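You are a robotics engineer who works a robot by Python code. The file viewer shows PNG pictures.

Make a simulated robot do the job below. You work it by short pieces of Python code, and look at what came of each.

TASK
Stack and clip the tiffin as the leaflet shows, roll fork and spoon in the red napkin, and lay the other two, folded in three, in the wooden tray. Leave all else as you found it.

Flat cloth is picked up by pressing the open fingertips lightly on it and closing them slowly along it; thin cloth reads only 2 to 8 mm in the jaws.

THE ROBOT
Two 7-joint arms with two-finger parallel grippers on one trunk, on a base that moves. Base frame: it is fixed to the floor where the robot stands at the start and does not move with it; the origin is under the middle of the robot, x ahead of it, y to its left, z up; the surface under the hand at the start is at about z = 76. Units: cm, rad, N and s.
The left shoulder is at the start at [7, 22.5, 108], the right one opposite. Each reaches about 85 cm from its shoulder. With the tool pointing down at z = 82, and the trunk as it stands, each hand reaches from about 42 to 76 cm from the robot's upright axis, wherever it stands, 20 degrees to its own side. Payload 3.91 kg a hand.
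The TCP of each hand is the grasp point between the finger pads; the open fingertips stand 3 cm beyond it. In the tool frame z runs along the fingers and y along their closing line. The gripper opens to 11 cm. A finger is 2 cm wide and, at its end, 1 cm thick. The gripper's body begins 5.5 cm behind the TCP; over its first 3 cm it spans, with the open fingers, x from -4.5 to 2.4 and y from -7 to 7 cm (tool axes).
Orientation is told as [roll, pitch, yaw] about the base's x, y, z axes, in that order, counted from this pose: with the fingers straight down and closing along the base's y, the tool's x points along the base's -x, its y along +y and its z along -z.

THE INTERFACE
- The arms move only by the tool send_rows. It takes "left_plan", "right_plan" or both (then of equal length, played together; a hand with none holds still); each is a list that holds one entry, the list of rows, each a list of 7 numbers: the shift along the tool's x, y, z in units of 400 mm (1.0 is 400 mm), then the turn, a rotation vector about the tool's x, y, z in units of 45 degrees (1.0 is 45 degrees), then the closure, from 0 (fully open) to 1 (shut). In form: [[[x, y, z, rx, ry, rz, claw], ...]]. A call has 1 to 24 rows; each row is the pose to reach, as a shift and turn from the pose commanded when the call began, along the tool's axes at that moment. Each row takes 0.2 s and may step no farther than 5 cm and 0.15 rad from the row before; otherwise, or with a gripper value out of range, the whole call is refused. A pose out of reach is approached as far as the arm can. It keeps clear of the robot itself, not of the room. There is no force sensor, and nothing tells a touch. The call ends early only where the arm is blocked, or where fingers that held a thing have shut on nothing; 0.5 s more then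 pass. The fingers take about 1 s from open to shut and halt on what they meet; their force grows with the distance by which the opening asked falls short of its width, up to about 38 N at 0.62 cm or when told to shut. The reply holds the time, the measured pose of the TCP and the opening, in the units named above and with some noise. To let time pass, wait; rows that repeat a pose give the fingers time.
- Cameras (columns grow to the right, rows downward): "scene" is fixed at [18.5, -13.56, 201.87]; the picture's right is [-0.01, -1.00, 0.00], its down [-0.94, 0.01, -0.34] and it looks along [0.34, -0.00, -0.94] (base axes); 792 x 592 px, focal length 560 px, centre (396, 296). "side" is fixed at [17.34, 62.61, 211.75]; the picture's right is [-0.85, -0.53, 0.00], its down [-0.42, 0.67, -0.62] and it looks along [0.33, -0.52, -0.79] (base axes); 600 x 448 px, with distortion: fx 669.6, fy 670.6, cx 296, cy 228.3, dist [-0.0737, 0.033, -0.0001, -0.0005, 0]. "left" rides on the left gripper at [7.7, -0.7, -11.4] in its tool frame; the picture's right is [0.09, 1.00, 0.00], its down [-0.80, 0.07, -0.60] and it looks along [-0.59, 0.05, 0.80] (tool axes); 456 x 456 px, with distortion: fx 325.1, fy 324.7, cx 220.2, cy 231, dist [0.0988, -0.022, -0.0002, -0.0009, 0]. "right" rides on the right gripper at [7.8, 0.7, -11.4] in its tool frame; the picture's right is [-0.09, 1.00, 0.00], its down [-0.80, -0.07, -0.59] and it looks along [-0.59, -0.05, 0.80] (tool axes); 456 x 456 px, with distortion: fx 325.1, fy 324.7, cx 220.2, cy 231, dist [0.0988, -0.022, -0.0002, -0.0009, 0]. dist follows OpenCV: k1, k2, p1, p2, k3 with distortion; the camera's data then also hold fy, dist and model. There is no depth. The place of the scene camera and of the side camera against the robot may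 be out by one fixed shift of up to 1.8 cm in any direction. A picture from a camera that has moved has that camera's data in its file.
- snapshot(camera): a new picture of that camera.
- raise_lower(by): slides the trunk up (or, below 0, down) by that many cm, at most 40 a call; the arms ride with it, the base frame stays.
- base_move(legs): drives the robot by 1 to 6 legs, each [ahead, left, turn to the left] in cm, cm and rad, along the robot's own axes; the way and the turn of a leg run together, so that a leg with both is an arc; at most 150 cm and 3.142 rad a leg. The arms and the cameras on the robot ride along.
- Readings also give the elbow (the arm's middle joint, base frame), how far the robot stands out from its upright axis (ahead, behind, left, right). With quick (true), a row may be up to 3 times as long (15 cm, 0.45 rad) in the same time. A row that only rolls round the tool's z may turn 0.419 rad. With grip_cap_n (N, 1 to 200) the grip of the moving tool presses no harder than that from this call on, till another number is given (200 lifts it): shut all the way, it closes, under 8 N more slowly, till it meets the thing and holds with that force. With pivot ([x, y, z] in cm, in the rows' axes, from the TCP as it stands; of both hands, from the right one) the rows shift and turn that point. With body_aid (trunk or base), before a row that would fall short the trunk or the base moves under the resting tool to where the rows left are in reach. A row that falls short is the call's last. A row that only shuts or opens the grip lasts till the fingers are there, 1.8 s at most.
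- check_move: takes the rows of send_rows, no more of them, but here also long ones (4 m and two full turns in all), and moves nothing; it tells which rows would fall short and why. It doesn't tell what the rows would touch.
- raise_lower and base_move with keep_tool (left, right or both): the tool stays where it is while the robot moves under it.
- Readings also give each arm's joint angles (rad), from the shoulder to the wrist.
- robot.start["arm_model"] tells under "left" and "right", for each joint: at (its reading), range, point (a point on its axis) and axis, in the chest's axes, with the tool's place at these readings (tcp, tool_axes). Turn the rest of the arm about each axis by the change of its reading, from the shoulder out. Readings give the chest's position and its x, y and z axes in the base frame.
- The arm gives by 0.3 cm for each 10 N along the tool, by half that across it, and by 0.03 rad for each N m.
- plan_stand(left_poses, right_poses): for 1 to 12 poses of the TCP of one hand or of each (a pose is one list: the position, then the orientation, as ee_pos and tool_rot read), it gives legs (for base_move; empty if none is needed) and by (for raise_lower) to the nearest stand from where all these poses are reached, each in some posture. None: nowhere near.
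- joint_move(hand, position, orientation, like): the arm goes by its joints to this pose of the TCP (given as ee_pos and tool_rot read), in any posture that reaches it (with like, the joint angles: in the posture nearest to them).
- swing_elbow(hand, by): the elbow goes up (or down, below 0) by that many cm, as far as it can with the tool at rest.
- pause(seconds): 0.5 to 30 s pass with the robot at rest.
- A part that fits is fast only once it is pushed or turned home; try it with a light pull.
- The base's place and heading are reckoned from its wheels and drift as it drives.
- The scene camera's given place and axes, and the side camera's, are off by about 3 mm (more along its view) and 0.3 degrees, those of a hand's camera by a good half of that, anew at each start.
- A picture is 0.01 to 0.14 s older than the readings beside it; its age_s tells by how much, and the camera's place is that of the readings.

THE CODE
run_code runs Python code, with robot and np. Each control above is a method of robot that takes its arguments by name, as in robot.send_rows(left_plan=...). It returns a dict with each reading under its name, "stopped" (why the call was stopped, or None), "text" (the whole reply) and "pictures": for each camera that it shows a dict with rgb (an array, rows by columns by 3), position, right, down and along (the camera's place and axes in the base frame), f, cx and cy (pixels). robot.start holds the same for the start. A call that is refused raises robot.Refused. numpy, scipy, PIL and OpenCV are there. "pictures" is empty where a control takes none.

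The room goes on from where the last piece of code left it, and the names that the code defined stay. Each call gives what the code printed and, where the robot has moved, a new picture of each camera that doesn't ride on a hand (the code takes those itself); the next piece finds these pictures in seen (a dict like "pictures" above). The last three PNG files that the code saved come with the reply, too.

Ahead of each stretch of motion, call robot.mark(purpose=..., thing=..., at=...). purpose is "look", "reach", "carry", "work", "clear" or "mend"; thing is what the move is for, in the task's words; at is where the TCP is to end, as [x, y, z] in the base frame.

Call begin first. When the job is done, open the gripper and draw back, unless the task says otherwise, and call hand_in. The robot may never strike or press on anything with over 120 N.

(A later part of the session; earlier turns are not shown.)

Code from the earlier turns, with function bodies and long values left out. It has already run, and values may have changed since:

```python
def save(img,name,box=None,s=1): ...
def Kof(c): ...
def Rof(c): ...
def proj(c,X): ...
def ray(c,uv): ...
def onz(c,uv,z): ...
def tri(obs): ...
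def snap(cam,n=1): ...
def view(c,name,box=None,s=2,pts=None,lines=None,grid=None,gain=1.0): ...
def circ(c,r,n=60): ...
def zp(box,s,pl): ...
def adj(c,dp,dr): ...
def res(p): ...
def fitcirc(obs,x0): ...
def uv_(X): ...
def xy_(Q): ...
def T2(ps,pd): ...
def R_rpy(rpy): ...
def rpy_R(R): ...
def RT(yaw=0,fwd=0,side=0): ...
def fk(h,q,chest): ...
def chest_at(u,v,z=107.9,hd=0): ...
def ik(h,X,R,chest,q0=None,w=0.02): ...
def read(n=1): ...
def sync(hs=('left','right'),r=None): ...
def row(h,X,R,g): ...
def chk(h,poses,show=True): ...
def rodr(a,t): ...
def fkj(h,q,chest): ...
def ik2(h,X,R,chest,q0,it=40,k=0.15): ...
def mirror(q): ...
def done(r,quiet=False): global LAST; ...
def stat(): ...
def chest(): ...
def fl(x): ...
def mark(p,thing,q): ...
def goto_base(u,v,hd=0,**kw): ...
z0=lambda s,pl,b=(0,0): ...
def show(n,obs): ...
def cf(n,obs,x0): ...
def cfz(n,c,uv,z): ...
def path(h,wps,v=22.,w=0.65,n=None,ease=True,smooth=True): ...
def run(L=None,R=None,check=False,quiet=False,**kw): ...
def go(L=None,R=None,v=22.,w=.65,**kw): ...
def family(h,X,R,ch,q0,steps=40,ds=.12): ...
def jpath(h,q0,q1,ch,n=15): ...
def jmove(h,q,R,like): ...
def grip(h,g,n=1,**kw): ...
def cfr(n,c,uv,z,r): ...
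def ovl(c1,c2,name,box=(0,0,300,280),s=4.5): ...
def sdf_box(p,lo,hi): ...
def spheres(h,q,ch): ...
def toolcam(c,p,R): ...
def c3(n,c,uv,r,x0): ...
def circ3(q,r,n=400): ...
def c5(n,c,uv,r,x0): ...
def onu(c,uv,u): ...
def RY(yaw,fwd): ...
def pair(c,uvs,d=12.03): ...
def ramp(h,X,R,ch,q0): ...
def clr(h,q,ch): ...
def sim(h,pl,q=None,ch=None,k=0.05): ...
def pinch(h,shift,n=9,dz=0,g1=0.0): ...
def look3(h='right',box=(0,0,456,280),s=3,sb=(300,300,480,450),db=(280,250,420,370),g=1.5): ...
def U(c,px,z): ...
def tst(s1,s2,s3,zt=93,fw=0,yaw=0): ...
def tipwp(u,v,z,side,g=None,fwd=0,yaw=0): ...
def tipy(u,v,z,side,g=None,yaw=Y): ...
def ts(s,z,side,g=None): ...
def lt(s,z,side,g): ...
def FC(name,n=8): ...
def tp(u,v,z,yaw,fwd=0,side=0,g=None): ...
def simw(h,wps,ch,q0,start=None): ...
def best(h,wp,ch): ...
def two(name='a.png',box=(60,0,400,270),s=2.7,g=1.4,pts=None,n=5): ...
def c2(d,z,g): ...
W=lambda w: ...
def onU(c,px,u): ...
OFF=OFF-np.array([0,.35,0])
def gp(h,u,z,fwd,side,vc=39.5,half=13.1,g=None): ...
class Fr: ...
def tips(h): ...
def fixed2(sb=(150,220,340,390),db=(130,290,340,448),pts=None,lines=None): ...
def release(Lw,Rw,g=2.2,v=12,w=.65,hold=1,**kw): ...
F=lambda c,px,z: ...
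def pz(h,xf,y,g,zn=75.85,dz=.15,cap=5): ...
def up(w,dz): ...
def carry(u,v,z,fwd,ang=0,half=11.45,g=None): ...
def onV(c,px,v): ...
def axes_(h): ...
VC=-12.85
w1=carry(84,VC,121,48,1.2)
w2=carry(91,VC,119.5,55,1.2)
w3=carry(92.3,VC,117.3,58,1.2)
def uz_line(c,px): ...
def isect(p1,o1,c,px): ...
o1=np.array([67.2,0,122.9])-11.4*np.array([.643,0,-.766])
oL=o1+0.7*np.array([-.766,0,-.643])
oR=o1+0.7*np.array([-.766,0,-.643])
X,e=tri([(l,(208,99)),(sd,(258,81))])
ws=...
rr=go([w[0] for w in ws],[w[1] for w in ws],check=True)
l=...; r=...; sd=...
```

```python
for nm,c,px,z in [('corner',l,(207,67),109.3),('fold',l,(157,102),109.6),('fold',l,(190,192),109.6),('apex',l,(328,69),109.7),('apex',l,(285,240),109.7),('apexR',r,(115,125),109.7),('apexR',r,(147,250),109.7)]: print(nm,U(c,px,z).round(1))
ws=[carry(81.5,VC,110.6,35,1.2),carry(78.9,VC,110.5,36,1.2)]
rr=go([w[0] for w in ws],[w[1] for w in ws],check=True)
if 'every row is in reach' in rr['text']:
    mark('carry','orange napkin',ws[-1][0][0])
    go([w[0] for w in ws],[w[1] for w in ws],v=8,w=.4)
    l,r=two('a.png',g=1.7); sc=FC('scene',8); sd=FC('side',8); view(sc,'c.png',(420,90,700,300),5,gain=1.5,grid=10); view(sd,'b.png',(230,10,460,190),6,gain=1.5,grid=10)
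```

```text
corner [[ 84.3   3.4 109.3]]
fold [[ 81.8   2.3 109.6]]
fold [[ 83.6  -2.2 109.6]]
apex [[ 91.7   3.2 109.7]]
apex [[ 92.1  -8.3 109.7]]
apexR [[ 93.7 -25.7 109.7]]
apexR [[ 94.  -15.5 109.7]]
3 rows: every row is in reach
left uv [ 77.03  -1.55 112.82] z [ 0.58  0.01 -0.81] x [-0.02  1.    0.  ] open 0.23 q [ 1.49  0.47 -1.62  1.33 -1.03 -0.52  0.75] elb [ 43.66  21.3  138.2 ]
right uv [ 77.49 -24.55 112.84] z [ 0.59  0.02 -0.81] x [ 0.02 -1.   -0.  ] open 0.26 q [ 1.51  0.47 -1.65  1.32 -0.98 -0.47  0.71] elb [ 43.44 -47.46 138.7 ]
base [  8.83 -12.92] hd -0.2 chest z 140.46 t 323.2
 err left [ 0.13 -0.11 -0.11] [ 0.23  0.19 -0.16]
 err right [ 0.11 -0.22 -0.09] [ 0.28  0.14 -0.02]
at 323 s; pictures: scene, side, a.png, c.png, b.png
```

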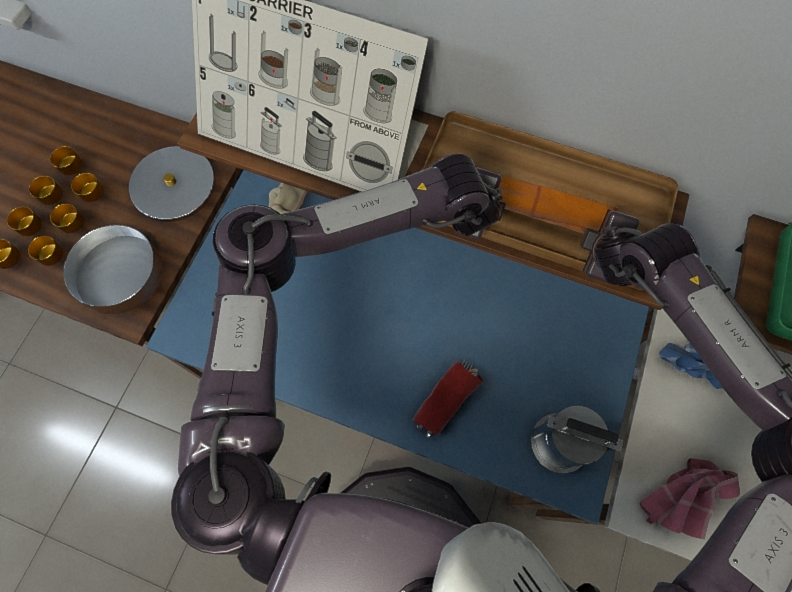

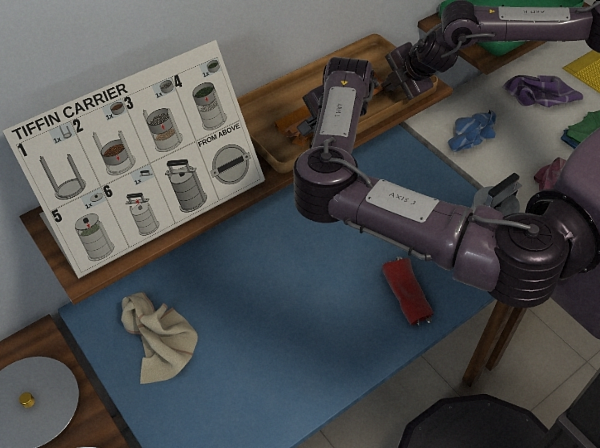

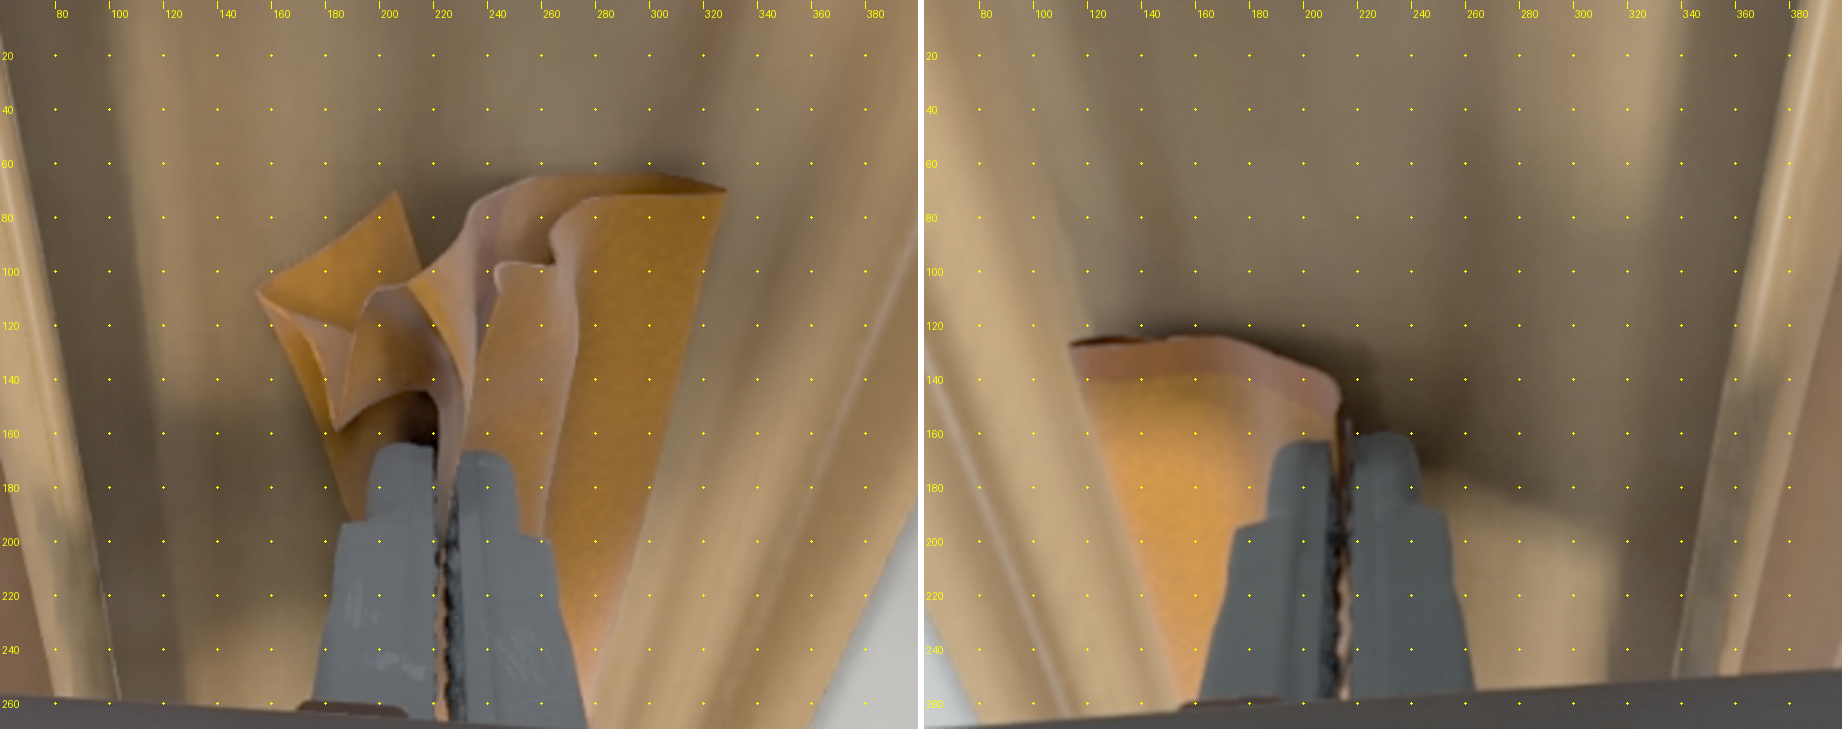

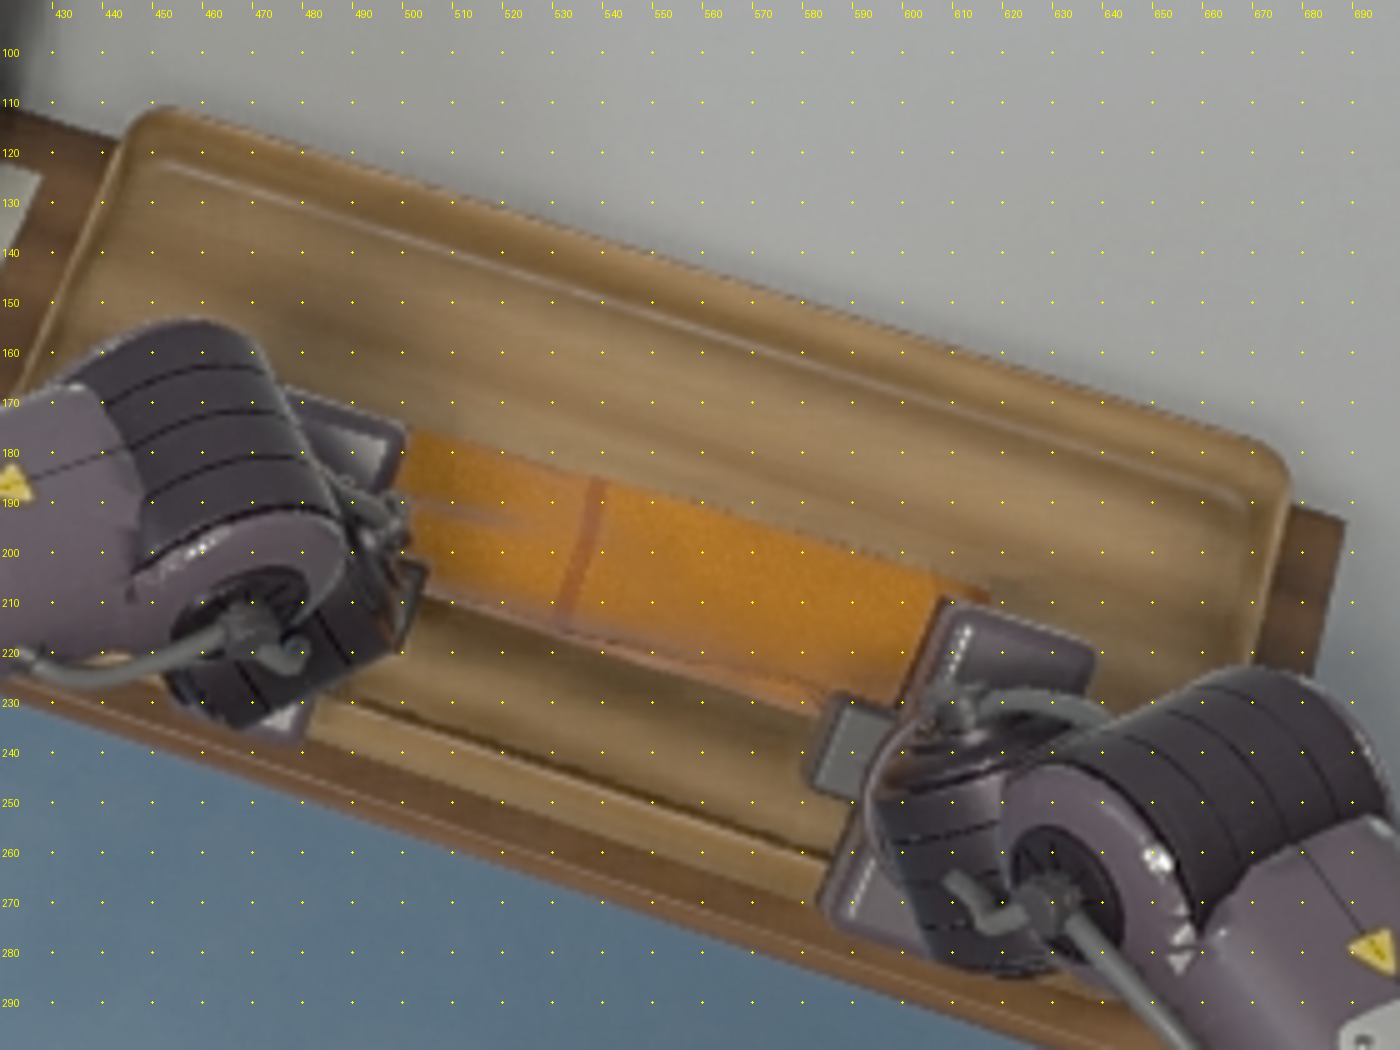

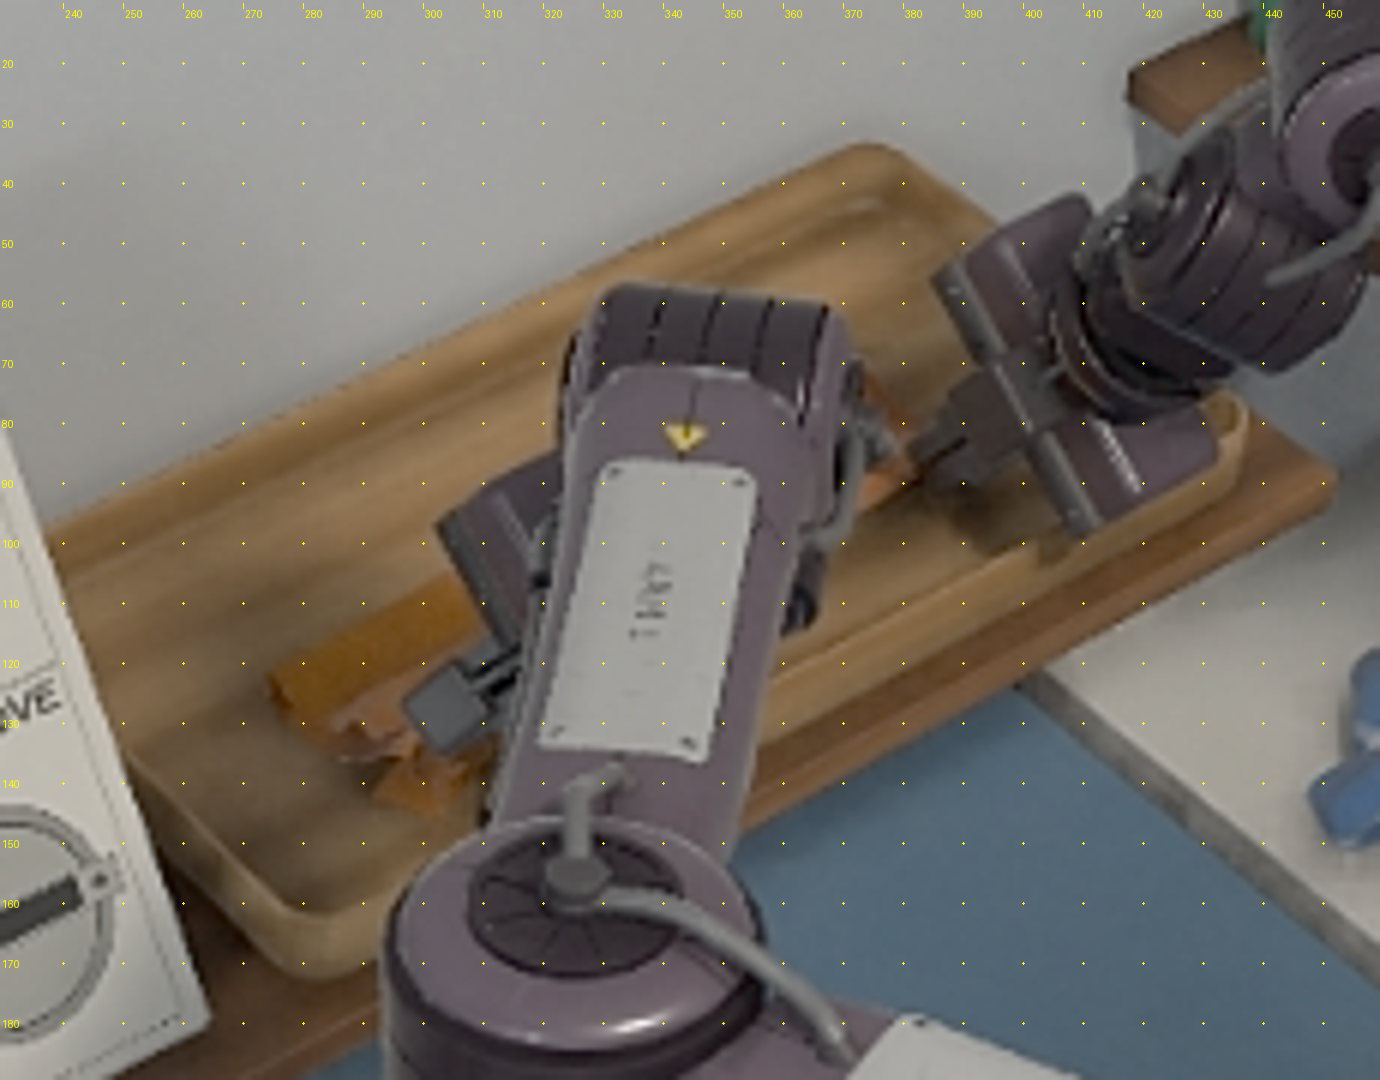

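```python
ws=[carry(80.5,VC,115,42,1.2),carry(85,VC,118.7,52,1.2),carry(90.8,VC,118,62,1.2)]
rr=go([w[0] for w in ws],[w[1] for w in ws],check=True)
if 'every row is in reach' in rr['text']:
    mark('mend','orange napkin',ws[-1][0][0])
    go([w[0] for w in ws],[w[1] for w in ws],v=14,w=.5)
    l,r=two('a.png',g=1.7); sc=FC('scene',8); sd=FC('side',8); view(sc,'c.png',(460,90,680,220),6,gain=1.5,grid=10); view(sd,'b.png',(235,20,375,130),10,gain=1.6,grid=10)
```

```text
5 rows: every row is in reach
left uv [ 87.98  -1.64 119.42] z [ 0.88  0.02 -0.47] x [-0.02  1.    0.  ] open 0.23 q [ 1.54  0.41 -1.77  1.16 -0.46 -0.65  0.49] elb [ 44.35  19.53 139.1 ]
right uv [ 88.43 -24.58 119.46] z [ 0.88  0.02 -0.47] x [ 0.02 -1.    0.  ] open 0.26 q [ 1.54  0.41 -1.79  1.15 -0.43 -0.58  0.46] elb [ 44.19 -45.78 139.3 ]
base [  8.83 -12.92] hd -0.2 chest z 140.51 t 325.4
 err left [ 0.07 -0.19  0.01] [ 0.23 -0.1   0.07]
 err right [ 0.04 -0.23  0.05] [-0.    0.12  0.03]
at 326 s; pictures: scene, side, a.png, c.png, b.png
```

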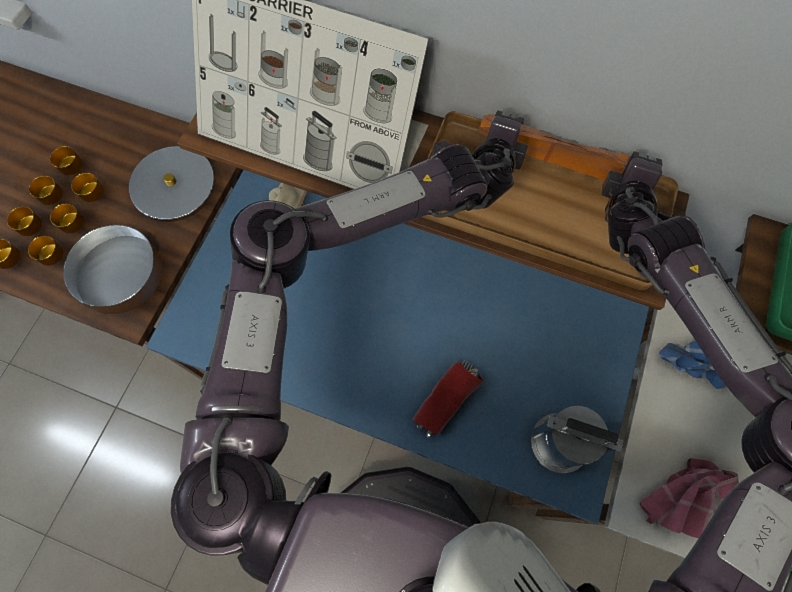

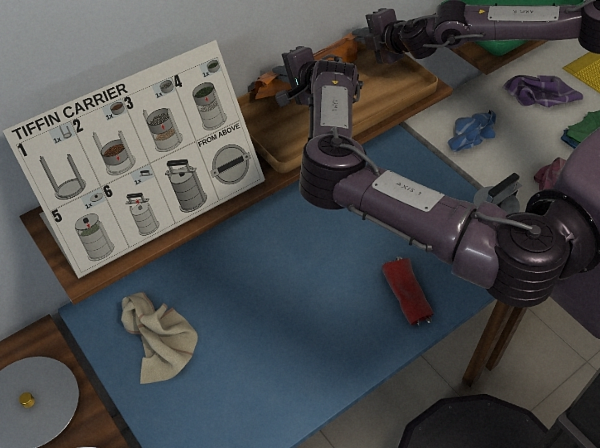

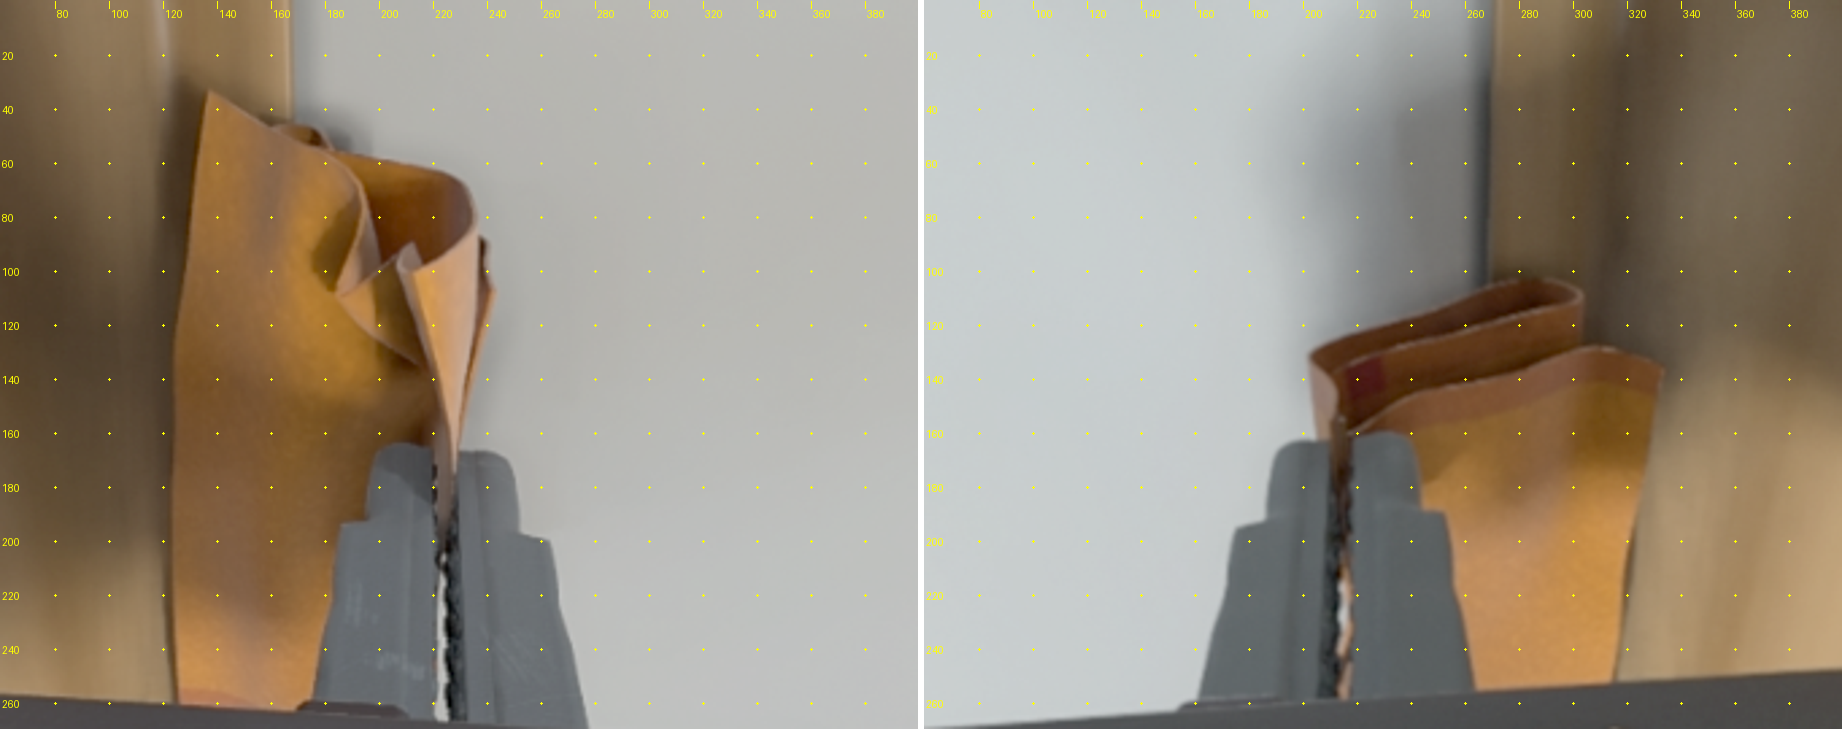

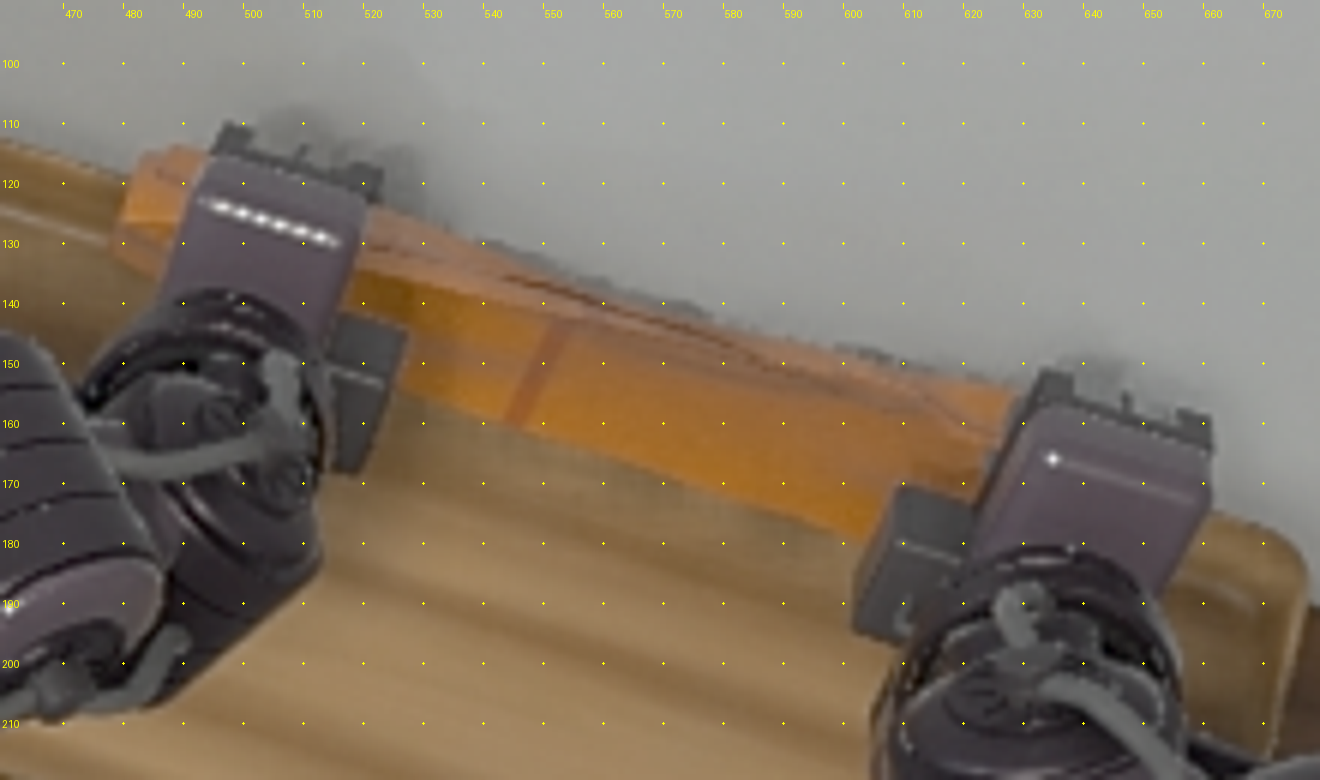

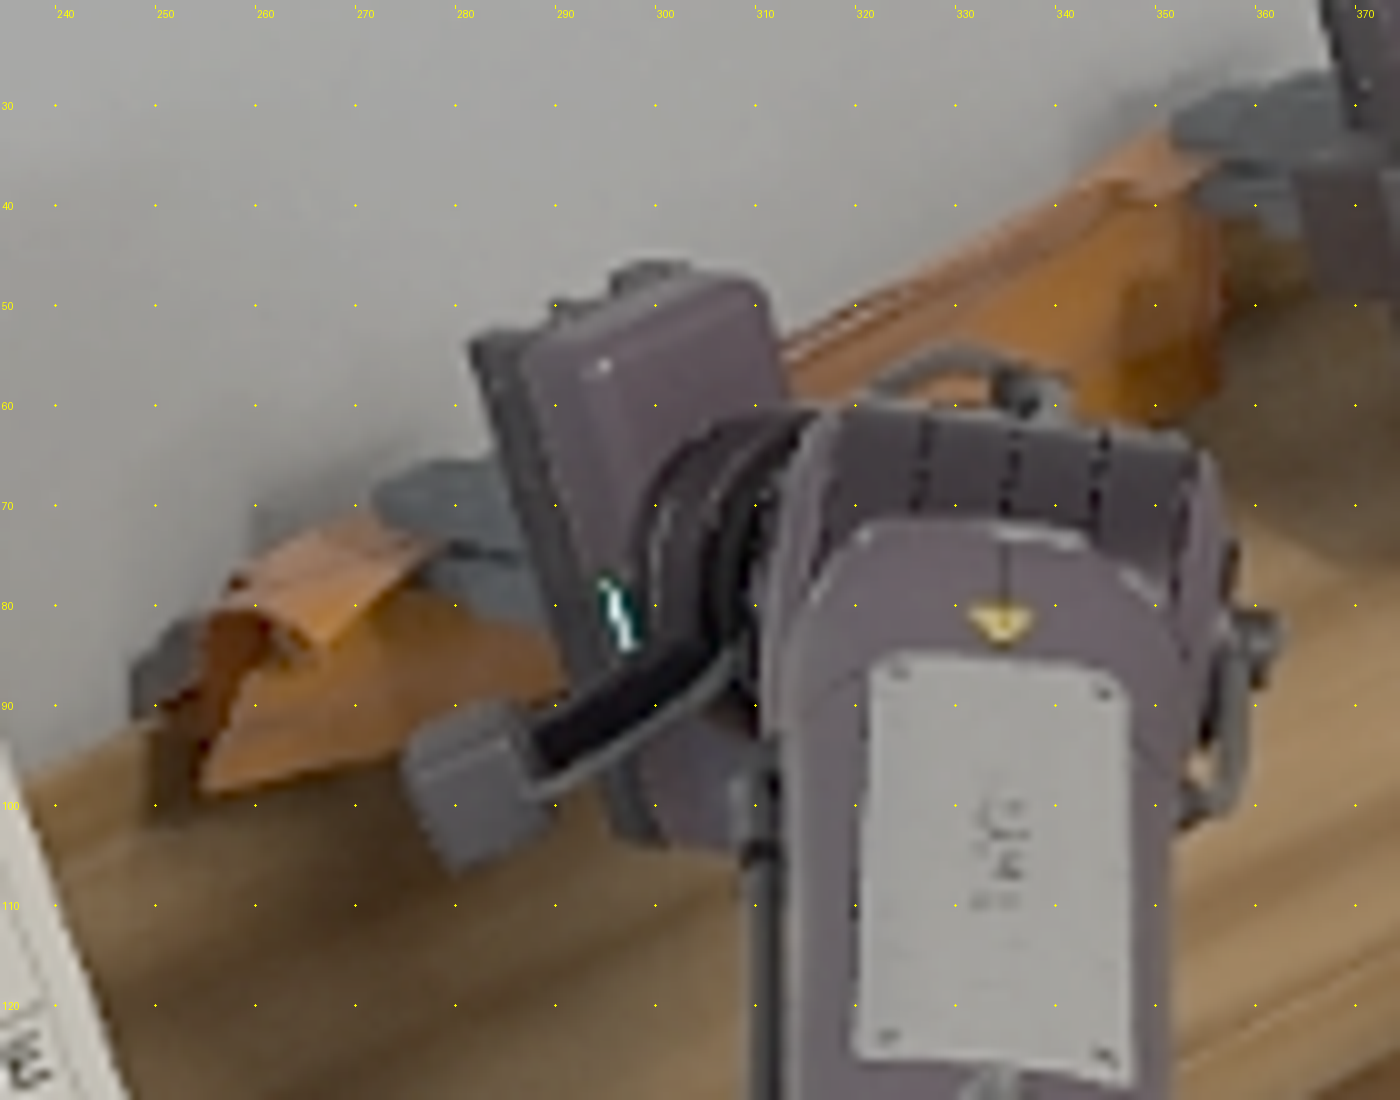

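```python
OFF[:]=[0.6,1.1,0]
sc=FC('scene',8); sd=FC('side',8)
print([U(sc,p,112.1).round(1) for p in [(530,242.5),(560,143.5)]])
X,e=tri([(l,(137,33)),(sd,(254.7,98.7))]); print('corner',uv_(X),e)
X,e=tri([(l,(126,258)),(sc,(545,161))]); print('stripe end',uv_(X),e)
X,e=tri([(r,(334,136)),(sd,(356.5,59))]); print('R corner',uv_(X),e)
print(tips('left'),tips('right'))
```

```text
[array([[ 72.6, -11.7, 112.1]]), array([[ 94.8, -11.3, 112.1]])]
corner [ 92.19   3.96 111.99] [array([-2.1, -1. ]), array([-0. , -0.4])]
stripe end [ 90.79  -9.7  111.16] [array([-1.2,  0.4]), array([ 0.1, -0.4])]
R corner [ 91.06 -24.96 110.47] [array([6.4, 0.2]), array([-0.6, -1.3])]
[ 90.63  -1.58 118.02] [ 91.07 -24.53 118.05]
at 326 s; pictures: none, as the robot has not moved
```

```python
ws=[carry(90.6,VC,116.7,64,1.2),carry(88,VC,115.5,62,1.2),carry(85.3,VC,114.3,55,1.2),carry(83.2,VC,113.2,48,1.2)]
rr=go([w[0] for w in ws],[w[1] for w in ws],check=True)
if 'every row is in reach' in rr['text']:
    mark('carry','orange napkin',ws[-1][0][0])
    go([w[0] for w in ws],[w[1] for w in ws],v=12,w=.5)
    l,r=two('a.png',g=1.7); sc=FC('scene',8); sd=FC('side',8); view(sc,'c.png',(460,120,680,250),6,gain=1.5,grid=10); view(sd,'b.png',(250,40,390,150),10,gain=1.6,grid=10)
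```

```text
4 rows: every row is in reach
left uv [ 80.9   -1.63 115.21] z [ 0.75  0.01 -0.67] x [-0.02  1.    0.  ] open 0.23 q [ 1.49  0.49 -1.66  1.35 -0.79 -0.64  0.64] elb [ 43.35  21.83 138.2 ]
right uv [ 81.31 -24.52 115.16] z [ 0.75  0.02 -0.67] x [ 0.03 -1.    0.  ] open 0.26 q [ 1.52  0.49 -1.71  1.33 -0.74 -0.58  0.61] elb [ 43.21 -47.98 138.8 ]
base [  8.83 -12.92] hd -0.2 chest z 140.46 t 328.3
 err left [ 0.17 -0.18  0.  ] [ 0.01 -0.3  -0.16]
 err right [ 0.1  -0.18 -0.05] [ 0.   -0.19  0.26]
at 328 s; pictures: scene, side, a.png, c.png, b.png
```

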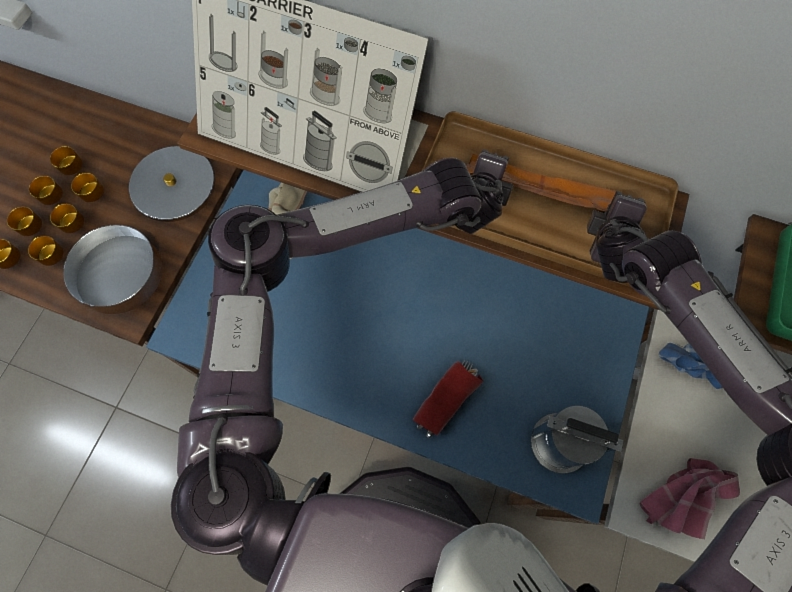

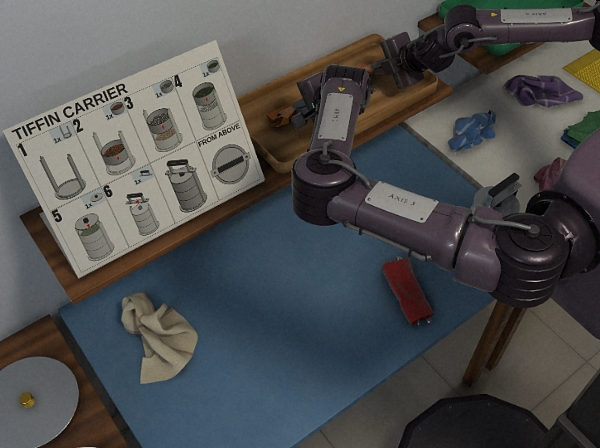

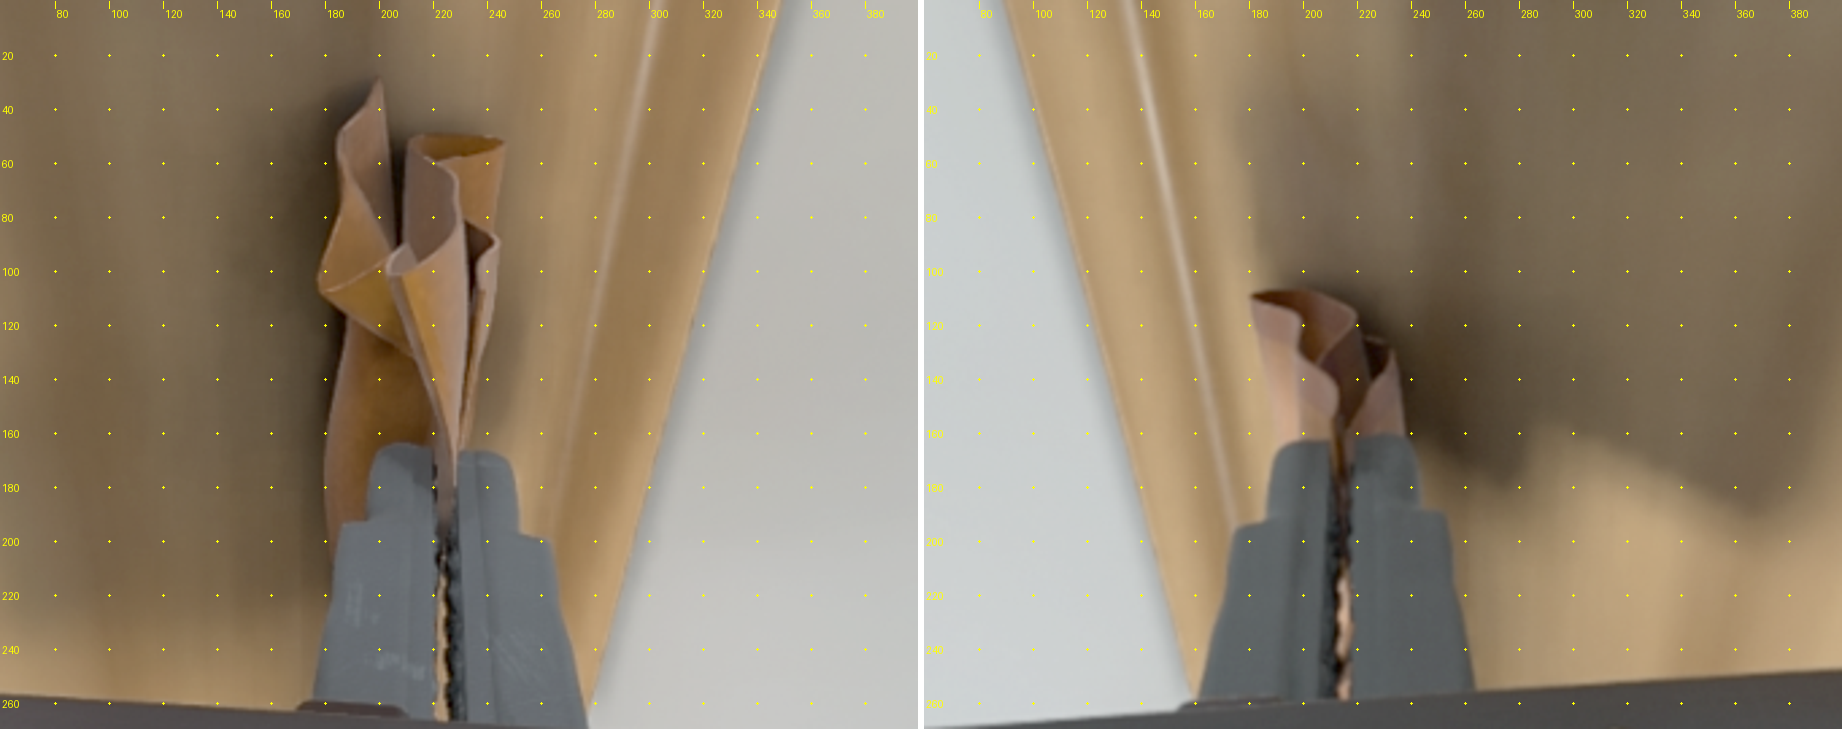

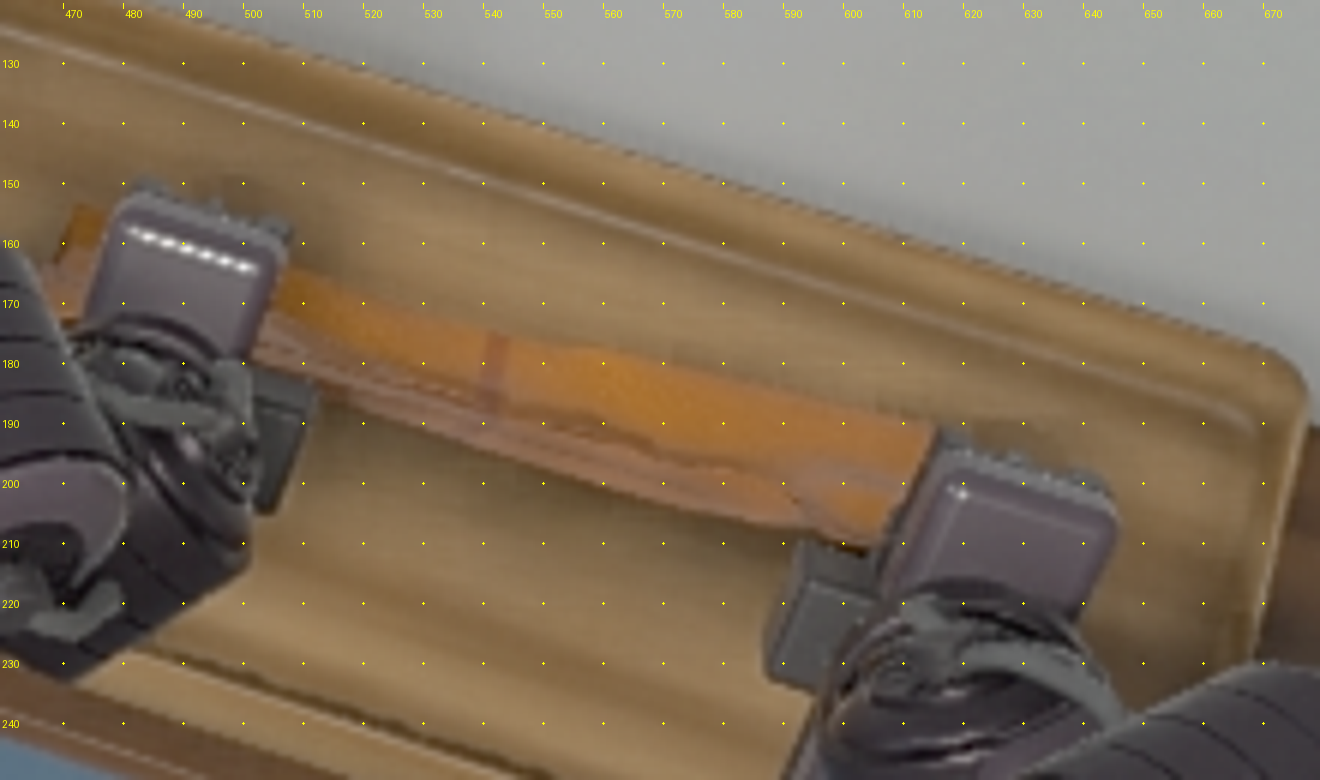

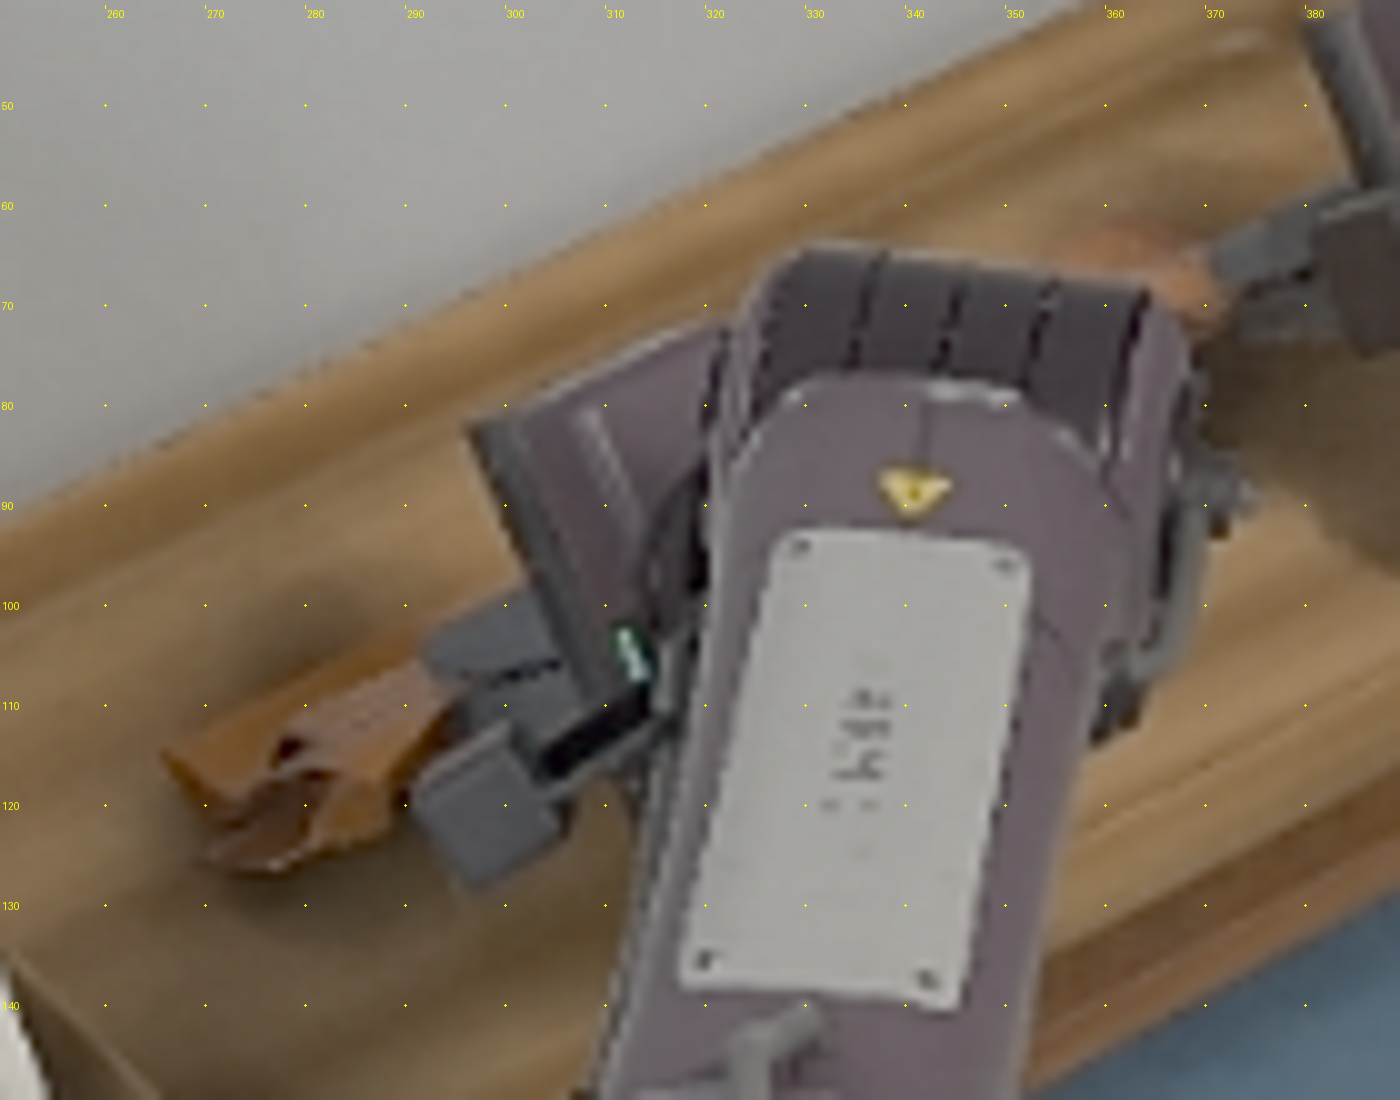

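```python
print(U(l,(200,29),109.3),U(l,(246,51),109.7),U(r,(181,109),109.7))
ws=[carry(80.8,VC,111.9,42,1.2),carry(78.7,VC,110.6,37,1.2)]
mark('carry','orange napkin',ws[-1][0][0])
go([w[0] for w in ws],[w[1] for w in ws],v=10,w=.5)
l,r=two('a.png',g=1.7); sc=FC('scene',8); sd=FC('side',8); view(sc,'c.png',(440,140,660,270),6,gain=1.5,grid=10); view(sd,'b.png',(260,50,400,160),10,gain=1.6,grid=10)
```

```text
[[ 85.3    4.36 109.3 ]] [[ 88.64   3.42 109.7 ]] [[ 91.34 -25.71 109.7 ]]
left uv [ 76.8   -1.62 112.97] z [ 0.6   0.01 -0.8 ] x [-0.02  1.    0.  ] open 0.23 q [ 1.47  0.49 -1.59  1.36 -1.03 -0.56  0.75] elb [ 43.39  21.73 137.6 ]
right uv [ 77.21 -24.54 112.94] z [ 0.6   0.01 -0.8 ] x [ 0.02 -1.    0.  ] open 0.26 q [ 1.5   0.49 -1.64  1.35 -0.98 -0.51  0.71] elb [ 43.27 -47.85 138.3 ]
base [  8.83 -12.92] hd -0.2 chest z 140.46 t 329.6
 err left [ 0.15 -0.17 -0.03] [ 0.12 -0.13  0.07]
 err right [ 0.08 -0.2  -0.06] [-0.    0.1  -0.14]
at 330 s; pictures: scene, side, a.png, c.png, b.png
```

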